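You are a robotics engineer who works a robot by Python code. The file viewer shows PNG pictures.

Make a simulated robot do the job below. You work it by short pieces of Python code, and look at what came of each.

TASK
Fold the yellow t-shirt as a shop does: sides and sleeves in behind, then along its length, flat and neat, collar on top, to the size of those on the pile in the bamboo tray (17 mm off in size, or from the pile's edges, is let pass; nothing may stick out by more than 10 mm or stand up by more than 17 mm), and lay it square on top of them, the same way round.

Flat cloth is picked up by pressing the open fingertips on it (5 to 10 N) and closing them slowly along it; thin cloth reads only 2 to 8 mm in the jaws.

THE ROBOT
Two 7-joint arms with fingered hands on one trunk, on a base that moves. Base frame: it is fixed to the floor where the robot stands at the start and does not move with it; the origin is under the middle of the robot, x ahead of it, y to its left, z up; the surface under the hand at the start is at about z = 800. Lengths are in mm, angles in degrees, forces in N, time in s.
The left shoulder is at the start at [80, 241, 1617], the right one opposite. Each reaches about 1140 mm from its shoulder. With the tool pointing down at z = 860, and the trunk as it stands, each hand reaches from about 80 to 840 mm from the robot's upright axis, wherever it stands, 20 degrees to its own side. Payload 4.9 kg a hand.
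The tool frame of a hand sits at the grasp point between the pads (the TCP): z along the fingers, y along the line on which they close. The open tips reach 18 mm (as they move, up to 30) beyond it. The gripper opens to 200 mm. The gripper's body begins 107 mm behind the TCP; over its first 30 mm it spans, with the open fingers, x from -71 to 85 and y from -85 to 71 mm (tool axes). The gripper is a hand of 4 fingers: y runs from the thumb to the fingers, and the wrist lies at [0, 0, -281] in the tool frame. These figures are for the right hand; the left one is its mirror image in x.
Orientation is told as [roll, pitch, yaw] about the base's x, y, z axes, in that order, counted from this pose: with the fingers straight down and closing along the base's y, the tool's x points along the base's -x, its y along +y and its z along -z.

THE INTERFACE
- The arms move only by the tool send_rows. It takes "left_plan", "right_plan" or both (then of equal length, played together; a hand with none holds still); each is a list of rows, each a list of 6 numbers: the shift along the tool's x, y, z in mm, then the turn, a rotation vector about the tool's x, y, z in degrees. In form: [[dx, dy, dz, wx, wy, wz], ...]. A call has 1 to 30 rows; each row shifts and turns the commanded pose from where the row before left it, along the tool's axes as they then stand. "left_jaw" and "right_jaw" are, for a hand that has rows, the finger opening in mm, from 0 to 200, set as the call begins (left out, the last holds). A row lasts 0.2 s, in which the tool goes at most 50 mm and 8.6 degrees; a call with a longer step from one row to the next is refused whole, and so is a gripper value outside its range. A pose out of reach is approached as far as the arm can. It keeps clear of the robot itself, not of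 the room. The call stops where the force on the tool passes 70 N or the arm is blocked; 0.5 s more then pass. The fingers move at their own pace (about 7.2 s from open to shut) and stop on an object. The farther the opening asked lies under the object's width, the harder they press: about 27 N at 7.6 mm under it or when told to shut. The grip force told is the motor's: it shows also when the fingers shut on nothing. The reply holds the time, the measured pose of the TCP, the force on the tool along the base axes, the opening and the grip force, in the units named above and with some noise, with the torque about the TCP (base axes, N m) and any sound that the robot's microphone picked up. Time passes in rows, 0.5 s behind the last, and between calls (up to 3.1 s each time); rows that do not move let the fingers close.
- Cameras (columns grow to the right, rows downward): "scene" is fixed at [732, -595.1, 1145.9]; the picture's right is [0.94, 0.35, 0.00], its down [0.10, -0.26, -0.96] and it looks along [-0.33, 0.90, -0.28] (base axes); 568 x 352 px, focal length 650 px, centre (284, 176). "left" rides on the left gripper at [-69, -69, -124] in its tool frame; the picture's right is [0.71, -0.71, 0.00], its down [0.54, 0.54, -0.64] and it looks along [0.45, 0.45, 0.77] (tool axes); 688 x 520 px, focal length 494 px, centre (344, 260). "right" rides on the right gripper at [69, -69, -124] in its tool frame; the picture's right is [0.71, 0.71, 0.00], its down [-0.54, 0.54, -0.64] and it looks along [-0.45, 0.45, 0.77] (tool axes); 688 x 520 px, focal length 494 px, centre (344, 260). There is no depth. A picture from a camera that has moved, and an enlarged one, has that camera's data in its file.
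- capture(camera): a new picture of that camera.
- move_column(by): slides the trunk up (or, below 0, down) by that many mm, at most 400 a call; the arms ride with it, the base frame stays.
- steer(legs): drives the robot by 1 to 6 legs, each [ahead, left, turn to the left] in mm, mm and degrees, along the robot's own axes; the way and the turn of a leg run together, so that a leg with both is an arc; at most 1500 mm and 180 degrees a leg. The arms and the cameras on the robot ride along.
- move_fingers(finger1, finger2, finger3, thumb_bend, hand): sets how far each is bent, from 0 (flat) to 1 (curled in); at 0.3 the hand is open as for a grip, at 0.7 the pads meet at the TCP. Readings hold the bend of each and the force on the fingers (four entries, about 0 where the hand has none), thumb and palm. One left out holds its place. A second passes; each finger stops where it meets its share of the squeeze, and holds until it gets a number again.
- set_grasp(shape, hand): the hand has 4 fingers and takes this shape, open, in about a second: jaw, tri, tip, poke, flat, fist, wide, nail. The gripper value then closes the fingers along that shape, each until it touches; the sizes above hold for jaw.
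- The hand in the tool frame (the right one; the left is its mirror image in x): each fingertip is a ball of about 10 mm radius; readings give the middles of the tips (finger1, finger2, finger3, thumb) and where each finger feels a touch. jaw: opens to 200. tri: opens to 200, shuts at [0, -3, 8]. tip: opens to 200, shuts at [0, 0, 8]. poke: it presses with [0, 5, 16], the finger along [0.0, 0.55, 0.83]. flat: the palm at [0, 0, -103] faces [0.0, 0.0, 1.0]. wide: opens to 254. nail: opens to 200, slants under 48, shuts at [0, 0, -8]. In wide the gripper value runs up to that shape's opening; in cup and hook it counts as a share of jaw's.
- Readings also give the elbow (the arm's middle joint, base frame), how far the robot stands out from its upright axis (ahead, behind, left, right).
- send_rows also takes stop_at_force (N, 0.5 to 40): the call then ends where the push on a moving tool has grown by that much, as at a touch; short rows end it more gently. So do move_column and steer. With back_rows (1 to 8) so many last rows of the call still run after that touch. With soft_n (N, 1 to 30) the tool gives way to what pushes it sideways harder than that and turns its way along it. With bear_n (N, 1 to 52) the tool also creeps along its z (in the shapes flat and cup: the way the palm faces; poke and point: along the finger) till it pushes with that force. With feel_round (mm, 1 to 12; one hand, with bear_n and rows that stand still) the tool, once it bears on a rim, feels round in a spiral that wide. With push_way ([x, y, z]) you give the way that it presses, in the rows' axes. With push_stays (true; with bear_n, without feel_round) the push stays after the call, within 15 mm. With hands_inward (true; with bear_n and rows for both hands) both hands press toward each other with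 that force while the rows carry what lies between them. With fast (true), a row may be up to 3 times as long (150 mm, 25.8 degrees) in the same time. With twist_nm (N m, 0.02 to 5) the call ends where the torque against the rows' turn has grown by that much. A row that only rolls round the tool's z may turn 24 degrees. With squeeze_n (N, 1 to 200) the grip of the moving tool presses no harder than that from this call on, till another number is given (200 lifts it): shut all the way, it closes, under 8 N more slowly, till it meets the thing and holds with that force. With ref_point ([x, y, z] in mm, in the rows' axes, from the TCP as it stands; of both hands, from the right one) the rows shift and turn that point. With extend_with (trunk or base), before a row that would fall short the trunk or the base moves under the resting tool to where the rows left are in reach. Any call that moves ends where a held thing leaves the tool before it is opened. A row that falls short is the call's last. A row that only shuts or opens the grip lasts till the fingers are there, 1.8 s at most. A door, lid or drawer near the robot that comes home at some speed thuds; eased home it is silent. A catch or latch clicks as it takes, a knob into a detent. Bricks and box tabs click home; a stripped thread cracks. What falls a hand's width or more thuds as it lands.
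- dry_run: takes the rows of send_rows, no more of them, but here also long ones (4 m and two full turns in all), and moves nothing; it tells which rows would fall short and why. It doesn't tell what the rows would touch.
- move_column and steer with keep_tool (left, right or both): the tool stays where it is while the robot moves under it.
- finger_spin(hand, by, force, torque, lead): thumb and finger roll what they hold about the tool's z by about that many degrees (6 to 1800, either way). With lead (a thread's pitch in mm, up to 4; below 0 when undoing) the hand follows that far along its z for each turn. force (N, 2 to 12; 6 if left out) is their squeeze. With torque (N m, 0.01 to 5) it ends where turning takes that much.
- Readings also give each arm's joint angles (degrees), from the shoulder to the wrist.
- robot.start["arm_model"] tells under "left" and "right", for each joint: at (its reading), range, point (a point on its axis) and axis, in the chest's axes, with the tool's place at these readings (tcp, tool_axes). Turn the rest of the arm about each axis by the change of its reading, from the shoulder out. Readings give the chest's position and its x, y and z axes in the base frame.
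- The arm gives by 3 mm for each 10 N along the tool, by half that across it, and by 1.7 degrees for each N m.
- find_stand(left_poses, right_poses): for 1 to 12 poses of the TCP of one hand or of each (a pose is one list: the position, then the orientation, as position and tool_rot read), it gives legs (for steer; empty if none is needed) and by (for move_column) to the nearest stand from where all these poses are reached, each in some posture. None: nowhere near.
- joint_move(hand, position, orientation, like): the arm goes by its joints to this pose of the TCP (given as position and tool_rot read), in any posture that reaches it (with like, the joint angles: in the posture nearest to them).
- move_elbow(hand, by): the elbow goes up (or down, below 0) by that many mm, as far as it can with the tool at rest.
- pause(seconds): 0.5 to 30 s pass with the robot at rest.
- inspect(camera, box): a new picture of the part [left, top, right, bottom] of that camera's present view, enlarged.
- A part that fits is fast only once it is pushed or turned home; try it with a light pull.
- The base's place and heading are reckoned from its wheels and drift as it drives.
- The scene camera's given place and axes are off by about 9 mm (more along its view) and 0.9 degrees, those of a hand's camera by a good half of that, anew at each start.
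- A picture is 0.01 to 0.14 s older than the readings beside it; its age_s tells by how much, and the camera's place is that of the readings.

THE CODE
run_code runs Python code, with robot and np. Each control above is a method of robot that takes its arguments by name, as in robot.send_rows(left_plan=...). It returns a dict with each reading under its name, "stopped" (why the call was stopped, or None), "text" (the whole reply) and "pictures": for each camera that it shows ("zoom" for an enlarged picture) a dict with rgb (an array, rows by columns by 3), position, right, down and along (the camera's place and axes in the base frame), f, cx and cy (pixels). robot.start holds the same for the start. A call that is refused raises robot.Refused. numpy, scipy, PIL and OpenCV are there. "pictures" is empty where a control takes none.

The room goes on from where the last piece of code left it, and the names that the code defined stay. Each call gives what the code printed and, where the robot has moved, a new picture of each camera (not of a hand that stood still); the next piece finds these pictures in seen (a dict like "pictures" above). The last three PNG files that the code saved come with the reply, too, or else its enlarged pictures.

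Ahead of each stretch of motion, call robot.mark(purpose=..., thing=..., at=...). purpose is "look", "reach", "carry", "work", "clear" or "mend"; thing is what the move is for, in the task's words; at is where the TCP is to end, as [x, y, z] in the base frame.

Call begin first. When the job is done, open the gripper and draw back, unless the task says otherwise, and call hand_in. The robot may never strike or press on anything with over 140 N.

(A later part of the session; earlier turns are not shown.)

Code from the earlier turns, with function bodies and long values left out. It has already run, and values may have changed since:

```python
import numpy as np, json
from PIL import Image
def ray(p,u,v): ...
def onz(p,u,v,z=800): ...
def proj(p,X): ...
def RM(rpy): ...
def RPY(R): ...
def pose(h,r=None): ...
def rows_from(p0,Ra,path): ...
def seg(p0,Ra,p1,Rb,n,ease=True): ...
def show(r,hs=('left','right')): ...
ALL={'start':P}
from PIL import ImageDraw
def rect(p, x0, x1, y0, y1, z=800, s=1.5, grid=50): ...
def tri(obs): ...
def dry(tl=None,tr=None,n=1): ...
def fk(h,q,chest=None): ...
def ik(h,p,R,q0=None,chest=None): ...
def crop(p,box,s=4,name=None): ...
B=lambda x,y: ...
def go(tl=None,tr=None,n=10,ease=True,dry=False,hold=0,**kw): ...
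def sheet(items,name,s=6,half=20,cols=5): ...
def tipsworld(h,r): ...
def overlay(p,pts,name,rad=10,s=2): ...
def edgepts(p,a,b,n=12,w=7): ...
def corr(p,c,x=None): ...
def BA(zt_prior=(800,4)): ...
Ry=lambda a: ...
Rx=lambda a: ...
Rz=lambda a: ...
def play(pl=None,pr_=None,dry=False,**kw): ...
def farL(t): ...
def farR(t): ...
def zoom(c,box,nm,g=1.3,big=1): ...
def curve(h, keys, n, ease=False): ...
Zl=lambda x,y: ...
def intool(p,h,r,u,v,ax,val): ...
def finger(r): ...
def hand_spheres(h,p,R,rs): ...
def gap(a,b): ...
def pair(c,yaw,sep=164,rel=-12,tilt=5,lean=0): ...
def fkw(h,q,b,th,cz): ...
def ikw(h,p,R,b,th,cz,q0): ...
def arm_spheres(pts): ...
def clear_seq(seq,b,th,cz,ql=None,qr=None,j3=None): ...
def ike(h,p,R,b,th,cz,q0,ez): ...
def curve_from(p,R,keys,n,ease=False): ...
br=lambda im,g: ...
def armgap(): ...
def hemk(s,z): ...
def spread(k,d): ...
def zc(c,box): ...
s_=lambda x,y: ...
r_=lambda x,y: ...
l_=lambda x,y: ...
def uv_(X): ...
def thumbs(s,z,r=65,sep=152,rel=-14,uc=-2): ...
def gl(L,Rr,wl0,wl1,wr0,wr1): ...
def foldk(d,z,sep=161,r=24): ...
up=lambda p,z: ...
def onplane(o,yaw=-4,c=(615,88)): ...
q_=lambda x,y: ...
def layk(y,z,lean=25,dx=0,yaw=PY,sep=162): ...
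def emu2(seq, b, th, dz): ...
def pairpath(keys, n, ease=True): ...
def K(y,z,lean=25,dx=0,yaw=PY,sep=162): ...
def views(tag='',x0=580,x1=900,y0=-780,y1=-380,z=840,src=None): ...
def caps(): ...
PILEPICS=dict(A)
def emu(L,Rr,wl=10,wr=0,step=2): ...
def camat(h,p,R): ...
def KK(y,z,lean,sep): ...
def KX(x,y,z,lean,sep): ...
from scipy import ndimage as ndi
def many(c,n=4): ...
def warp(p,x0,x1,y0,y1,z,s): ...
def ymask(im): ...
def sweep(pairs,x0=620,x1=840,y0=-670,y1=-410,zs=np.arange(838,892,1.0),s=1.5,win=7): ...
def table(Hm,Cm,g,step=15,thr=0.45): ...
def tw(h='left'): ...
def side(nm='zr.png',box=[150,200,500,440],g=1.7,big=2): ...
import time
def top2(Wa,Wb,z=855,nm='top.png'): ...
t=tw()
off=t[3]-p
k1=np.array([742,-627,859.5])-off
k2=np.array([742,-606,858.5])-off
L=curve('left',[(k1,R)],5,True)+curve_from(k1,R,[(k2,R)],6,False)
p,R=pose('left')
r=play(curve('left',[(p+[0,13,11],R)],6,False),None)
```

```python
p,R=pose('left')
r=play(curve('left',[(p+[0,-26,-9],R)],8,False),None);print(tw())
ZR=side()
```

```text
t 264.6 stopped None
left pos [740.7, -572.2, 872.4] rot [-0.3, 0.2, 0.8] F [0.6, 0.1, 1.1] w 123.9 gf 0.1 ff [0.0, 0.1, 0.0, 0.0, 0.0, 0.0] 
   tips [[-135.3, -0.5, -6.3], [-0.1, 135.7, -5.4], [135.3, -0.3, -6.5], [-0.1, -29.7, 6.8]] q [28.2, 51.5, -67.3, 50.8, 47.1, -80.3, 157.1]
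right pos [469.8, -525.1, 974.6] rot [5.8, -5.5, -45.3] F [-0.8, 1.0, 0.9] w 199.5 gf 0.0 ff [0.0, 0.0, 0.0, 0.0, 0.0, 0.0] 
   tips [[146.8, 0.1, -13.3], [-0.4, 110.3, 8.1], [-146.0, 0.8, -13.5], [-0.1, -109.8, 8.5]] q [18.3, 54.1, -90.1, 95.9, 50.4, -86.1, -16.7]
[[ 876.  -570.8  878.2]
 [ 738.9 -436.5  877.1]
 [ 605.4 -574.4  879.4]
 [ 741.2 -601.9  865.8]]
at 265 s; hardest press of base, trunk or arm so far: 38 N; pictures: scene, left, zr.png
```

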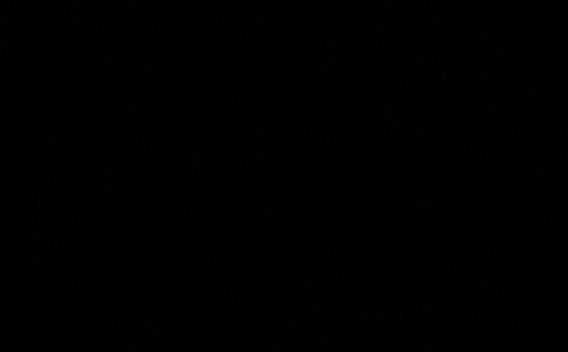

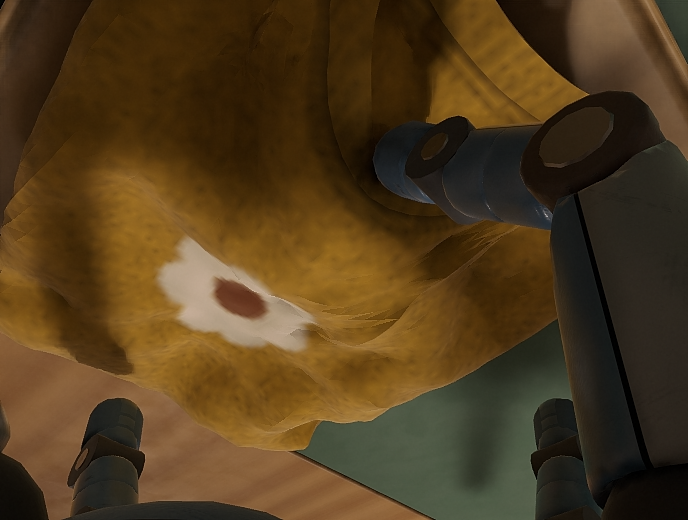

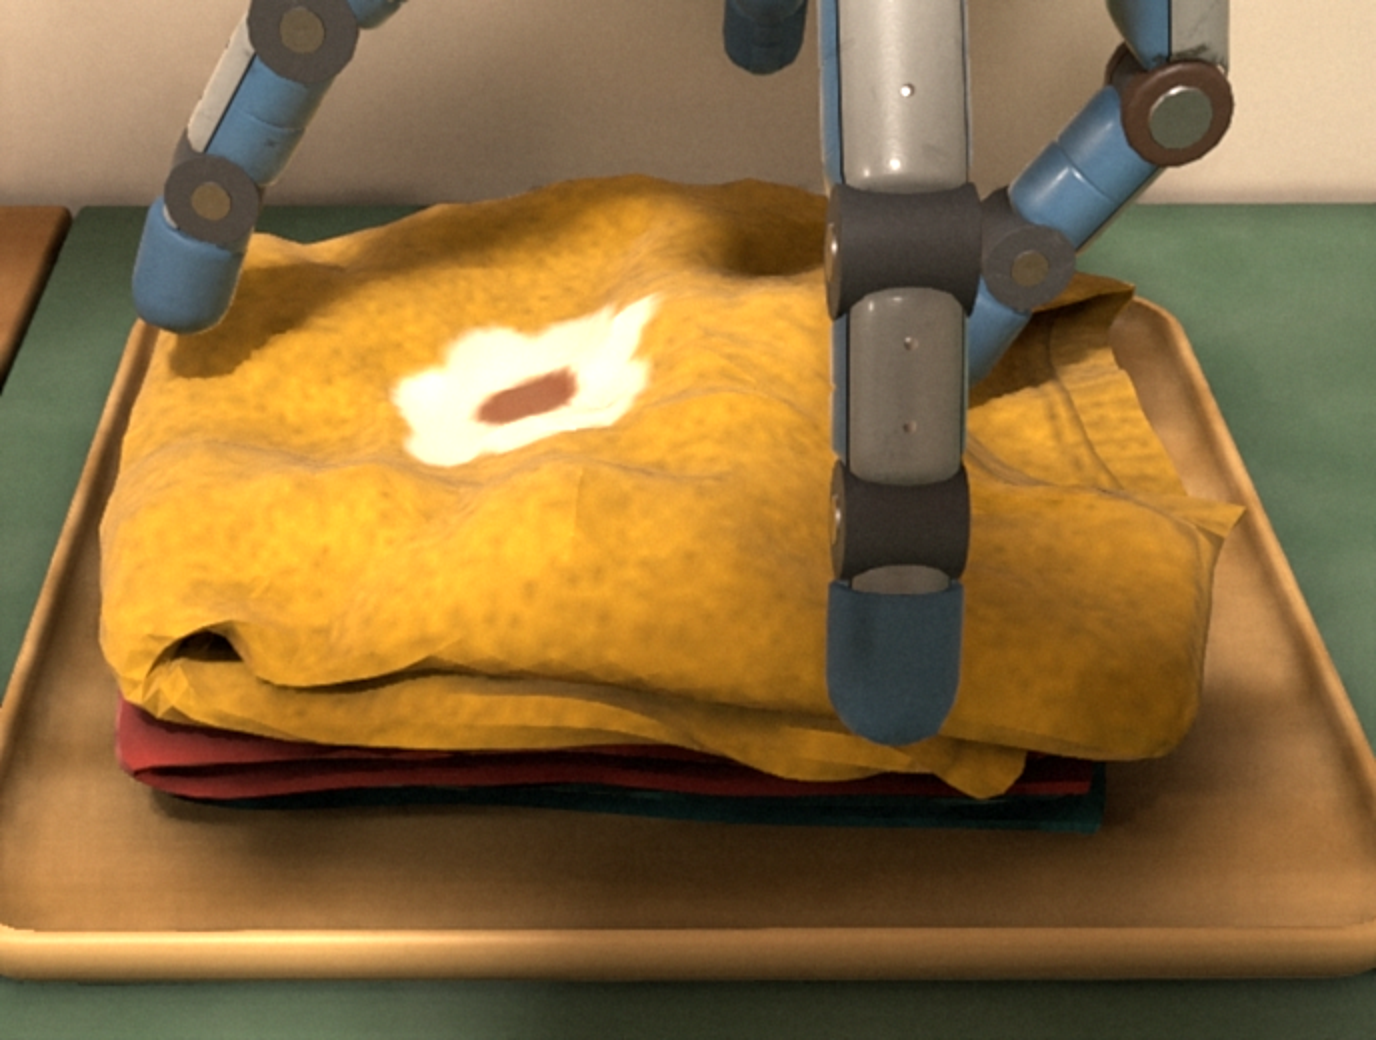

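```python
p,R=pose('left')
robot.mark(purpose='look',thing='folded yellow t-shirt on the pile',at=[700,-590,1030])
TLa=(np.array([770,-588,1025.]),Rx(-24)@RM([0,0,-30]))
TLb=(np.array([695,-590,1030.]),Rx(-24)@RM([0,0,-40]))
k1=p+[0,-20,10];k2=p+[2,-24,55]
L=curve('left',[(k1,R),(k2,Rx(-4)@RM([0,0,-3]))],7,False)
r=play(L,None)
L=curve('left',[TLa],9,True)
r=play(L,None,left_jaw=200)
Wa=many('left')
r=play(curve('left',[TLb],7,True),None)
Wb=many('left')
Hm,Cm,g=sweep([(Wa,Wb)],win=5,zs=np.arange(826,890,1.0),y0=-685);table(Hm,Cm,g,thr=0.45)
print(np.round(Wa['position']),np.round(Wb['position']),'median',np.median(Hm[Cm>0.6]),'p99',np.percentile(Hm[Cm>0.6],99))
top2(Wa,Wb,847)
ZR=side()
```

```text
t 266.9 stopped None
left pos [742.9, -595.7, 927.7] rot [-4.0, -0.3, -2.9] F [0.7, -0.9, -0.1] w 123.9 gf 0.0 ff [0.0, 0.0, 0.0, 0.0, 0.0, 0.0] 
   tips [[-135.3, -0.5, -6.3], [-0.1, 135.7, -5.4], [135.3, -0.3, -6.5], [-0.1, -29.7, 6.8]] q [30.3, 53.3, -67.1, 57.5, 48.9, -82.7, 155.8]
right pos [469.8, -524.9, 974.7] rot [5.8, -5.5, -45.3] F [-0.7, 1.0, 0.9] w 199.5 gf 0.0 ff [0.1, 0.1, 0.0, 0.0, 0.0, 0.0] 
   tips [[146.8, 0.1, -13.3], [-0.4, 110.3, 8.1], [-146.0, 0.8, -13.5], [-0.1, -109.8, 8.5]] q [18.3, 54.1, -90.1, 95.9, 50.4, -86.1, -16.7]
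t 269.1 stopped None
left pos [769.4, -587.6, 1024.7] rot [-20.8, -11.9, -28.0] F [0.5, -2.4, -0.3] w 199.1 gf 0.1 ff [0.0, 0.1, 0.0, 0.0, 0.0, 0.0] 
   tips [[-110.3, 1.0, 7.2], [-0.7, 110.4, 7.8], [109.5, 0.3, 8.0], [0.2, -110.3, 7.5]] q [46.4, 51.2, -67.5, 77.6, 55.6, -76.6, 127.2]
right pos [469.8, -524.9, 974.8] rot [5.8, -5.5, -45.3] F [-0.7, 1.0, 0.8] w 199.5 gf 0.0 ff [0.0, 0.0, 0.0, 0.0, 0.1, 0.0] 
   tips [[146.8, 0.1, -13.3], [-0.4, 110.3, 8.1], [-146.0, 0.8, -13.5], [-0.1, -109.8, 8.5]] q [18.4, 54.2, -90.0, 96.0, 50.5, -86.2, -16.7]
t 271.0 stopped None
left pos [695.2, -590.7, 1030.5] rot [-19.3, -15.1, -37.0] F [-0.4, -1.9, -0.2] w 199.1 gf 0.0 ff [0.0, 0.0, 0.0, 0.0, 0.1, 0.0] 
   tips [[-110.3, 1.0, 7.2], [-0.7, 110.4, 7.8], [109.5, 0.3, 8.0], [0.2, -110.3, 7.5]] q [49.6, 47.9, -72.2, 89.5, 52.2, -79.0, 126.4]
right pos [469.8, -525.0, 974.6] rot [5.8, -5.5, -45.3] F [-1.3, 1.7, 0.7] w 199.5 gf 0.0 ff [0.0, 0.0, 0.0, 0.1, 0.0, 0.0] 
   tips [[146.8, 0.1, -13.3], [-0.4, 110.3, 8.1], [-146.0, 0.8, -13.5], [-0.1, -109.8, 8.5]] q [18.4, 54.2, -90.0, 95.8, 50.4, -86.1, -16.7]
     -425 -440 -455 -470 -485 -500 -515 -530 -545 -560 -575 -590 -605 -620 -635 -650 -665 -680
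 830    .    .    .    .    .    .    .    .    .  847  826  850  851  853  849    .    .    .
 815    .    .    .  849  856  861  864  866  866  863  862  858  855  852  846  834    .    .
 800    .    .    .  856  861  862  860  860  866  864  860  854  853  848  844  842    .    .
 785    .  861  861  859  861  859  855  858  866  865  859  858  858  850  848  842    .    .
 770    .  858  860  860  860  855  856  855  869  866  862  863  860  851  843    .    .    .
 755    .  857  860  858  855  849  851    .    .  869  870  866  859  845  846    .    .    .
 740    .  854  853  852  851  852    .    .    .  873  873  866  849  846  848    .    .    .
 725  844  852  849  848  853  852    .  857    .  873  871  867  856  845  846  847    .    .
 710    .  856  856  853  852    .  859  863  871  873  869  869  858  848  845  845    .    .
 695    .  862  863  862  862  858  864  866    .  874  867  863  846  859  856  850    .    .
 680    .  864  864  868  869  866  871  872  872  871  861  854  855  855  856  852    .    .
 665    .  860  859    .  862  868  873  872  873  869  859  857  856  854  853    .    .    .
 650    .    .  859  851    .  863  866  865  867  866  860  859  858  855  852    .    .    .
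 635    .    .    .    .    .    .    .    .    .    .    .    .    .  849  847    .    .    .
[ 793. -624. 1176.] [ 704. -628. 1183.] median 858.0 p99 873.0
at 271 s; hardest press of base, trunk or arm so far: 38 N; pictures: scene, left, top.png, zr.png
```

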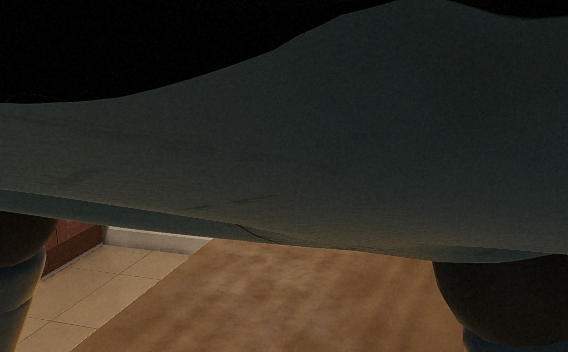

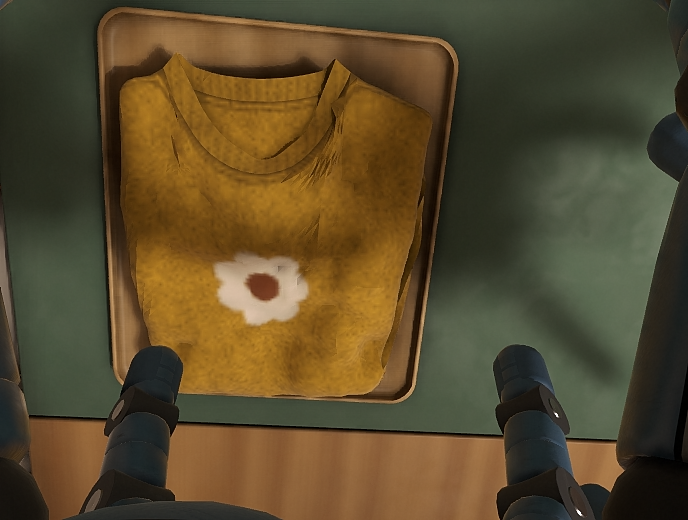

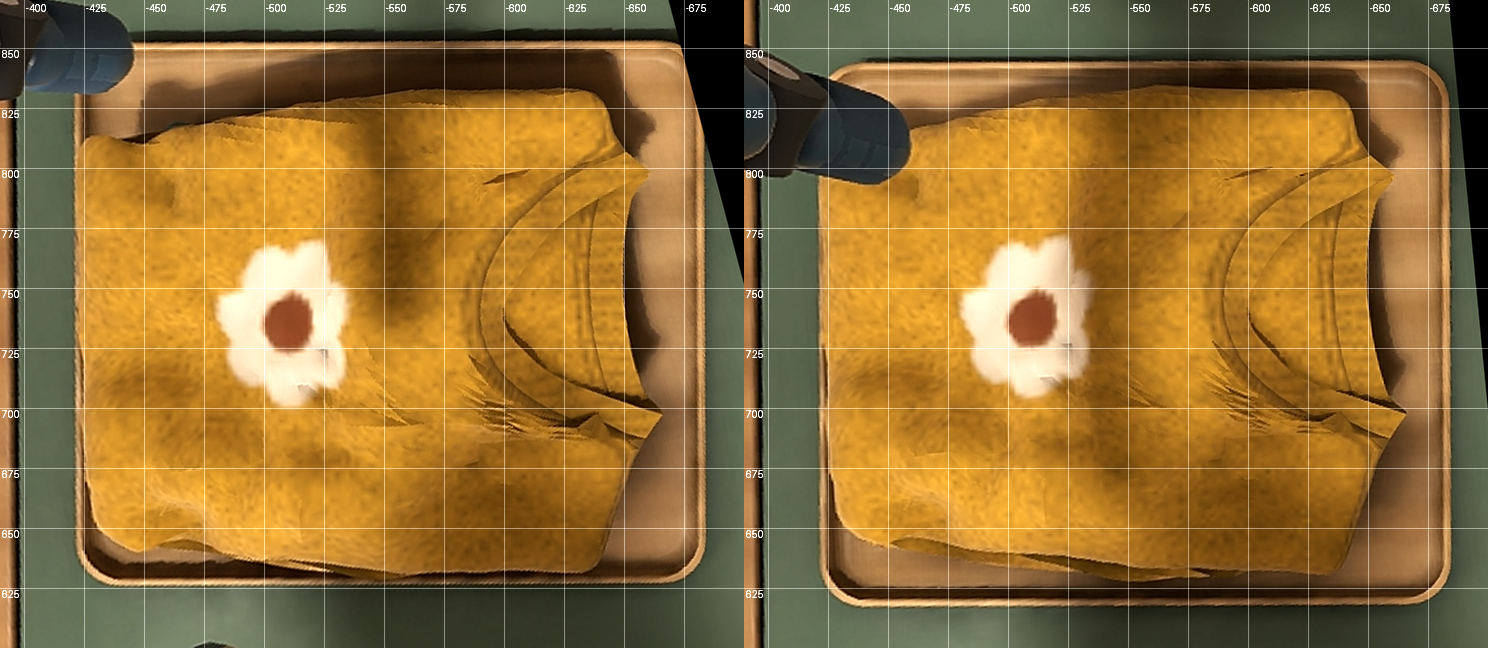

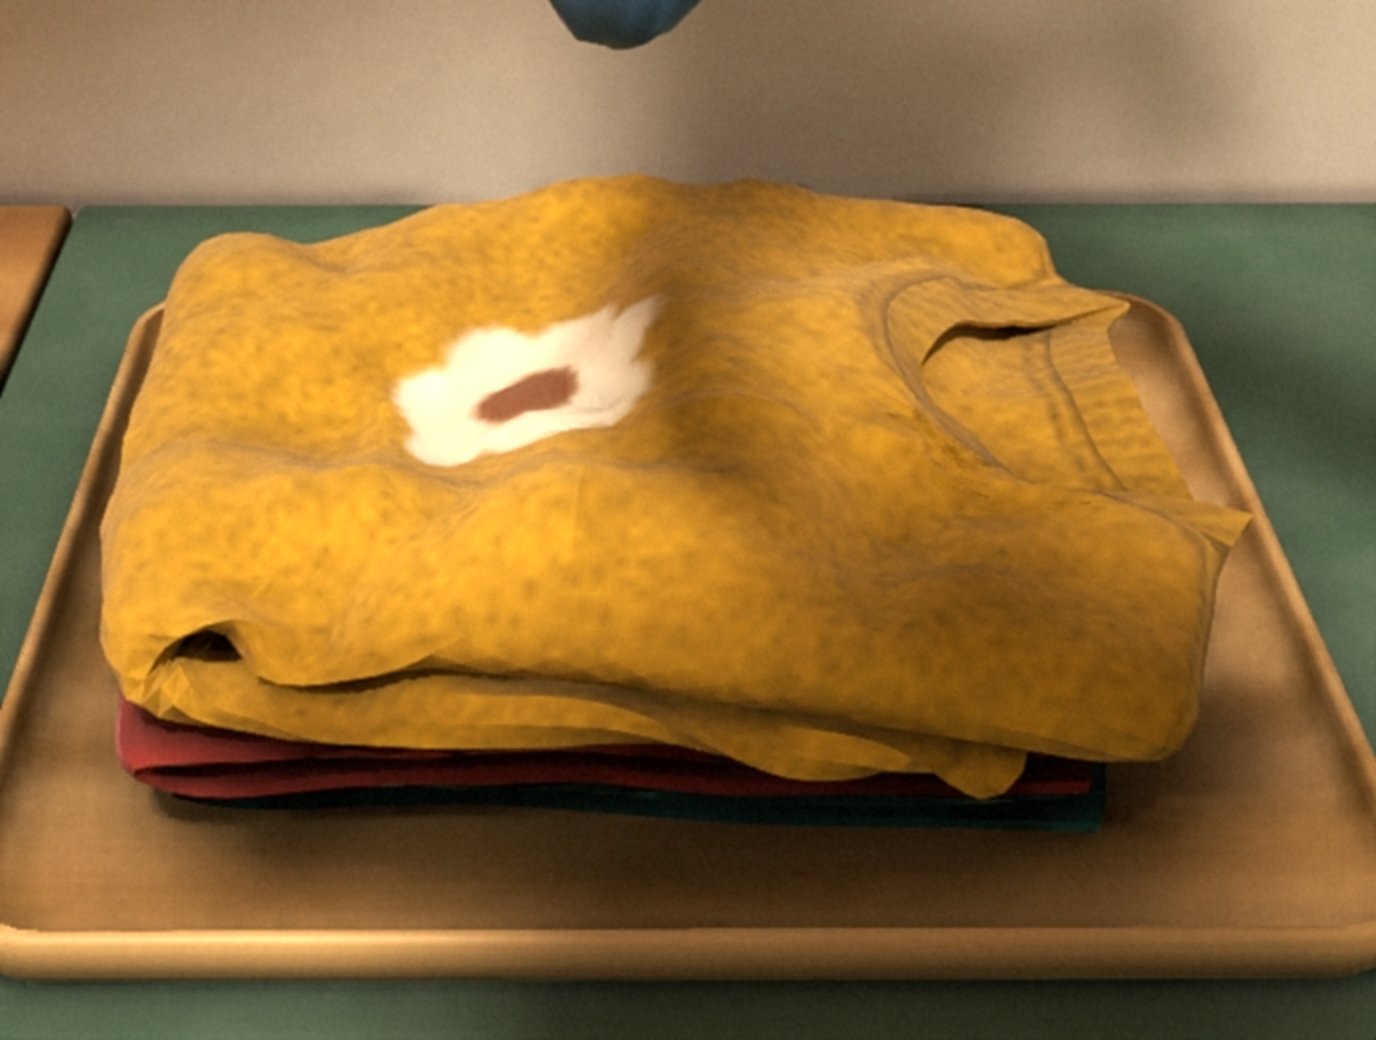

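```python
import os,glob
fs=sorted(glob.glob('*.png'),key=os.path.getmtime)
print([(f,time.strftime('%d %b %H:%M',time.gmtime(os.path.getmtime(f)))) for f in fs[:3]],len(fs))
ALL['wa3']=Wa;ALL['wb3']=Wb
# edges of the red shirt and of the yellow packet, same camera, same method
def edges(p,z,test,ys,x0=600,x1=860):
    im=warp(p,x0,x1,-700,-390,z,2);m=test(im);out=[]
    for y in ys:
        col=np.where(m[:,int((-390-y)*2)])[0]
        out.append((y,None) if len(col)<20 else (y,round(x1-(col.max()+1)/2),round(x1-col.min()/2)))
    return out
red=lambda im:ndi.binary_opening((im[...,0]>1.9*im[...,1])&(im[...,0]>40)&(im[...,2]>0.6*im[...,1]),iterations=2)
yel=lambda im:ndi.binary_opening((im[...,0]>35)&(im[...,2]<0.2*im[...,0])&(im[...,1]>0.55*im[...,0]),iterations=2)
ys=[-445,-470,-500,-530,-560,-590,-615]
print('red  L',edges(PILEPICS['left'],836,red,ys));print('red  R',edges(PILEPICS['right'],832,red,ys))
print('yel  a',edges(Wa,848,yel,ys));print('yel  b',edges(Wb,846,yel,ys))
for k in ['o3','c0','hang','l4','h3','d1']:
    v=ALL[k];print(k,type(v),list(v.keys())[:6] if isinstance(v,dict) else '')
```

```text
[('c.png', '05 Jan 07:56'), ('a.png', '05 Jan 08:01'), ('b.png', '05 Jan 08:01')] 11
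red  L [(-445, 638, 808), (-470, 639, 810), (-500, 640, 814), (-530, 639, 816), (-560, 640, 817), (-590, 642, 820), (-615, 642, 823)]
red  R [(-445, 692, 800), (-470, 672, 784), (-500, 650, 774), (-530, 639, 774), (-560, 638, 766), (-590, 638, 828), (-615, 638, 826)]
yel  a [(-445, 631, 810), (-470, 642, 778), (-500, 672, 812), (-530, 660, 827), (-560, 636, 830), (-590, 634, 829), (-615, 635, 830)]
yel  b [(-445, 648, 792), (-470, 640, 786), (-500, 636, 815), (-530, 632, 826), (-560, 630, 833), (-590, 629, 832), (-615, 634, 831)]
o3 <class 'dict'> ['scene', 'right', 'left']
c0 <class 'dict'> ['scene', 'right', 'left']
hang <class 'dict'> ['scene', 'right', 'left']
l4 <class 'dict'> ['scene', 'right', 'left']
h3 <class 'dict'> ['scene', 'right', 'left']
d1 <class 'dict'> ['scene', 'right', 'left']
at 271 s; hardest press of base, trunk or arm so far: 38 N; pictures: none, as the robot has not moved
```

```python
def mont(keys,cam,nm,w=4,sc=1.0,g=1.3):
    ims=[]
    for k in keys:
        v=ALL[k]
        if cam not in v: continue
        im=br(Image.fromarray(np.asarray(v[cam]['rgb']).astype('u1')),g)
        im=im.resize((int(im.width*sc),int(im.height*sc)));ImageDraw.Draw(im).text((4,4),k,fill=(255,255,255));ims.append(im)
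    W_,H_=ims[0].size;o=Image.new('RGB',(W_*w,H_*((len(ims)+w-1)//w)))
    for i,im in enumerate(ims): o.paste(im,((i%w)*W_,(i//w)*H_))
    o.save(nm)
ks=['start','h1','p1','f1','f2','f3','f4','f5','r1','s0','s1','o1','h2','n1','n2','o2','h3','l1','l2','l3','l4','o3','c0','hang']
mont(ks,'scene','m1.png',w=4,sc=0.8)
mont(['f5','s1','o1','h2','n2','o2','h3','l1','l4','o3','c0','hang'],'left','m2.png',w=4,sc=0.65)
mont(['f5','s1','o1','h2','n2','o2','h3','l1','l4','o3','c0','hang'],'right','m3.png',w=4,sc=0.65)
```

```text
at 271 s; hardest press of base, trunk or arm so far: 38 N; pictures: m1.png, m2.png, m3.png
```

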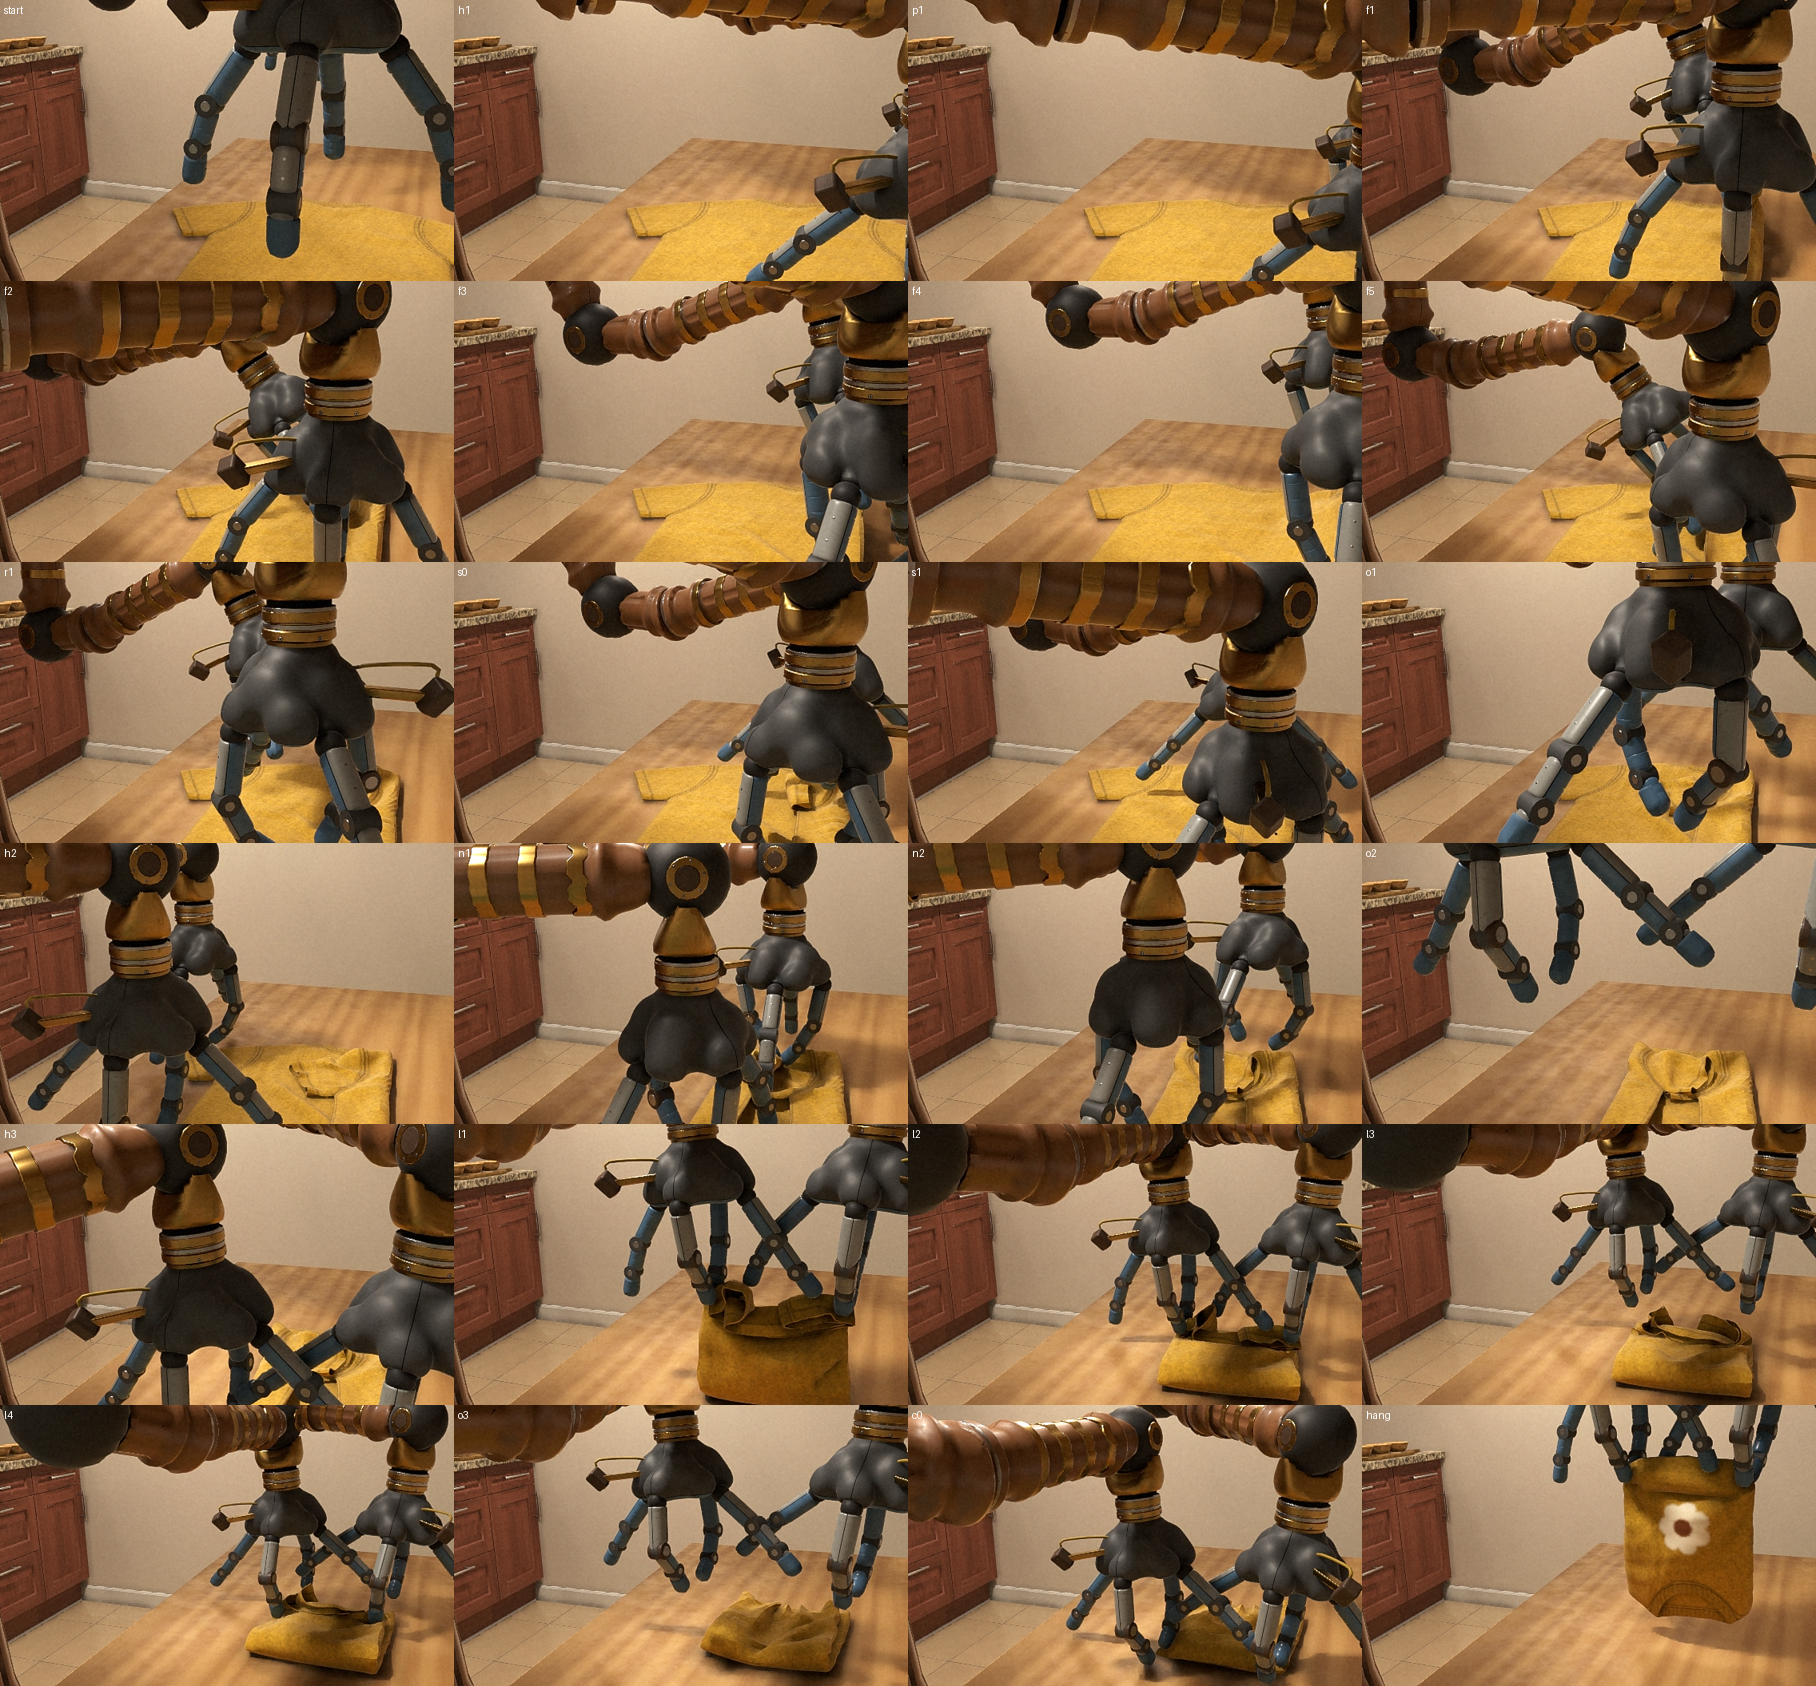

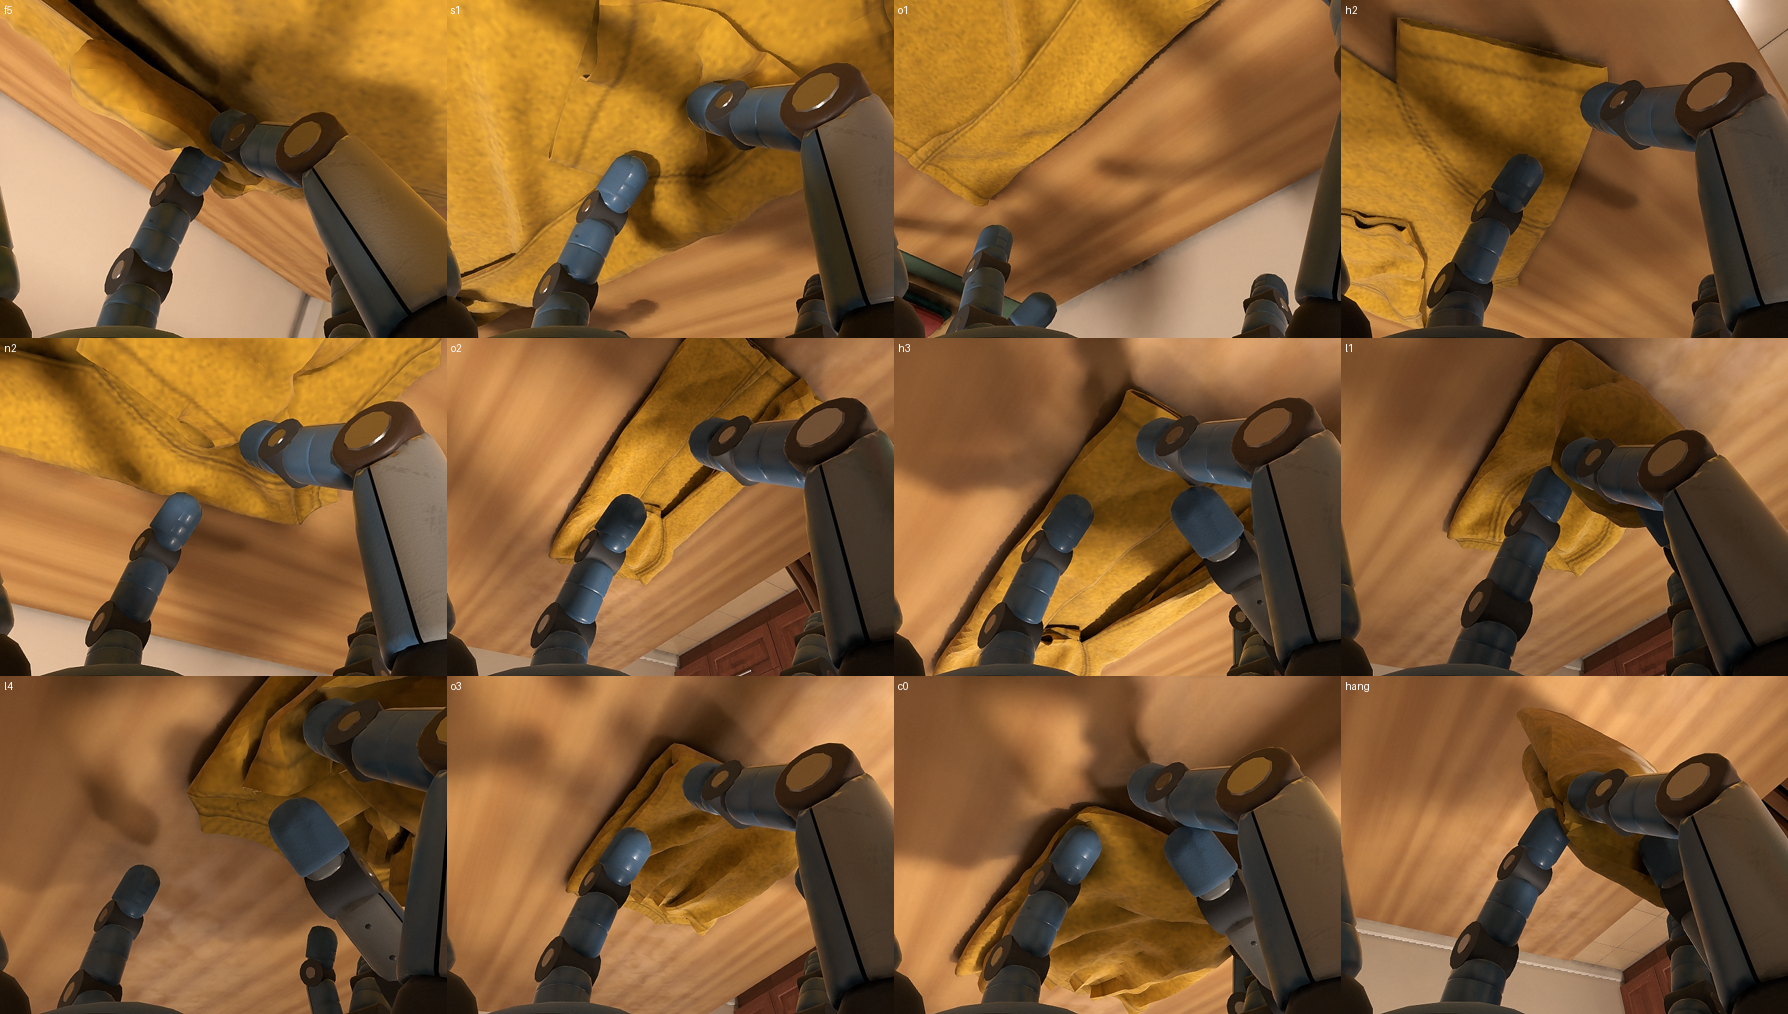

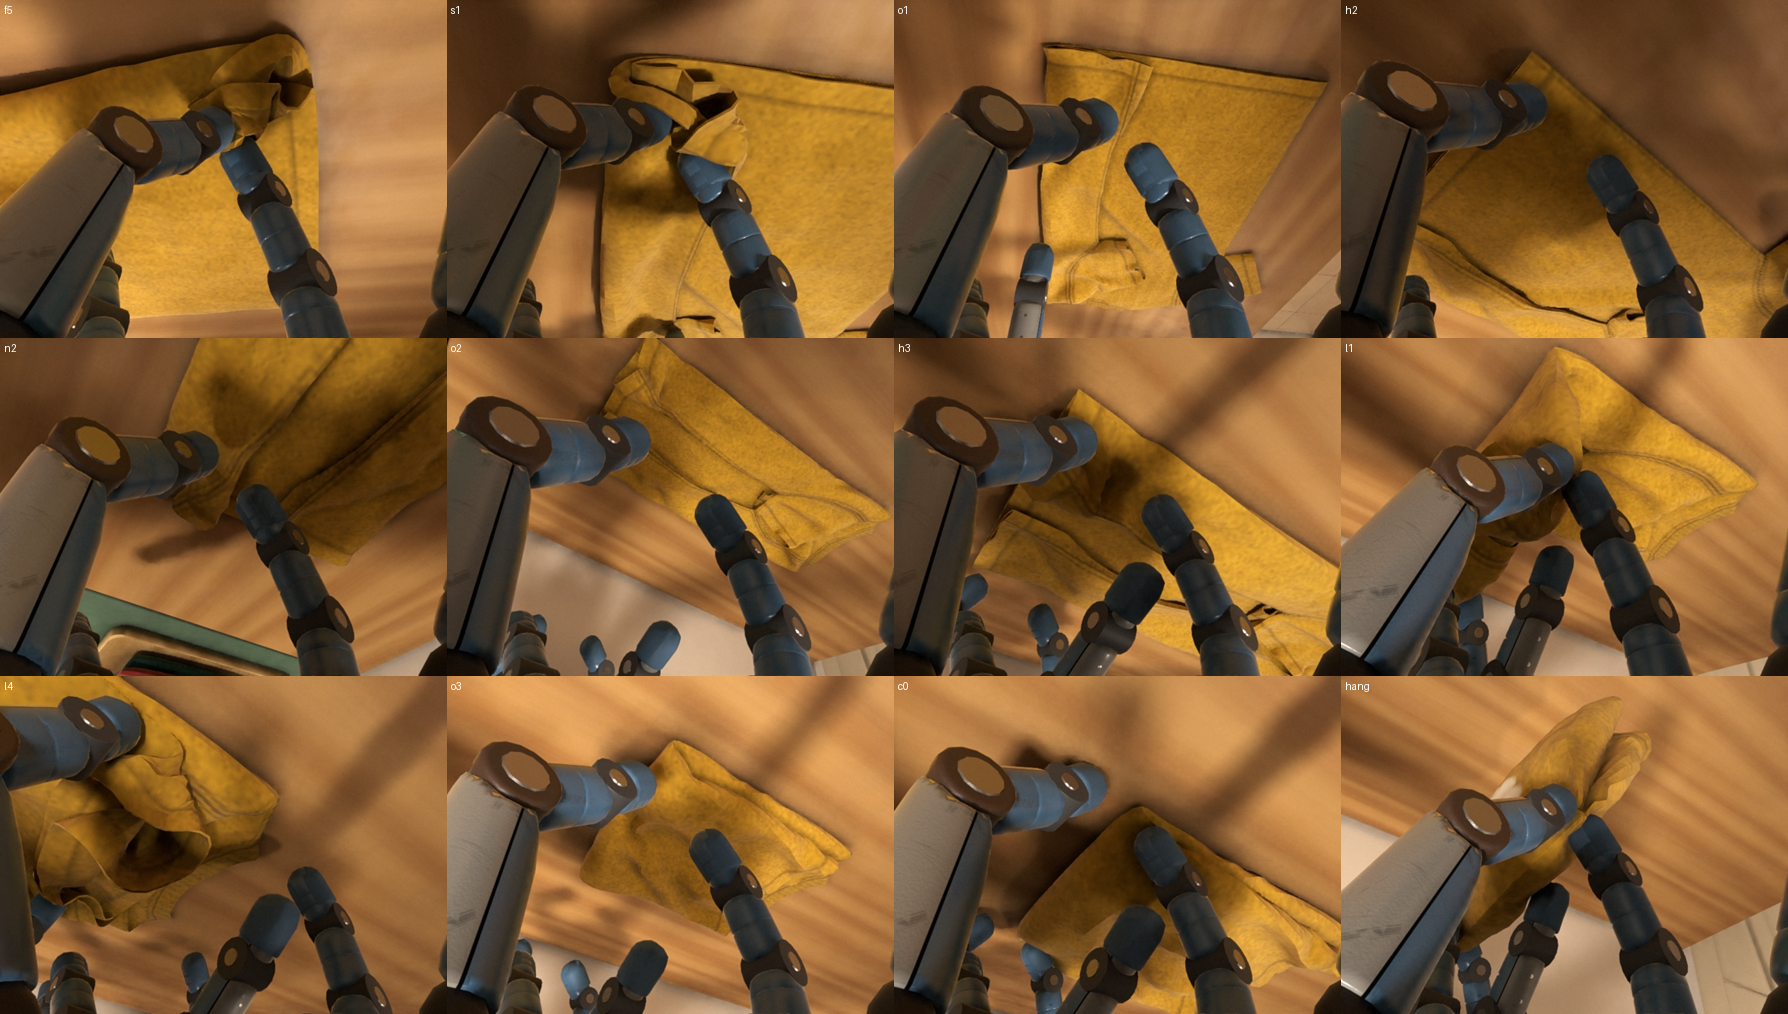

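```python
def rr(k,c,x0,x1,y0,y1,z,s=2.0,g=1.3):
    p=corr(ALL[k][c],c);return br(rect(p,x0,x1,y0,y1,z=z,s=s,grid=50),g)
for k in ['o1','o2','o3','h3']:
    for c in ['left','right']: print(k,c,np.round(ALL[k][c]['position']))
ims=[rr('o2','right',400,750,-280,280,806),rr('o2','left',400,750,-280,280,806)]
o=Image.new('RGB',(ims[0].width,ims[0].height*2));o.paste(ims[0],(0,0));o.paste(ims[1],(0,ims[0].height));o.save('m1.png')
ims=[rr('o3','right',400,750,-130,280,815),rr('o3','left',400,750,-130,280,815)]
o=Image.new('RGB',(ims[0].width*2,ims[0].height));o.paste(ims[0],(0,0));o.paste(ims[1],(ims[0].width,0));o.save('m2.png')
rr('o1','right',280,750,-280,280,803).save('m3.png')
```

```text
o1 left [ 622.  106. 1063.]
o1 right [ 671. -286. 1070.]
o2 left [ 833. -201. 1146.]
o2 right [ 444. -235. 1144.]
o3 left [ 780.  -46. 1043.]
o3 right [ 413.    4. 1036.]
h3 left [ 798. -226.  963.]
h3 right [ 473. -226.  959.]
at 271 s; hardest press of base, trunk or arm so far: 38 N; pictures: m1.png, m2.png, m3.png
```

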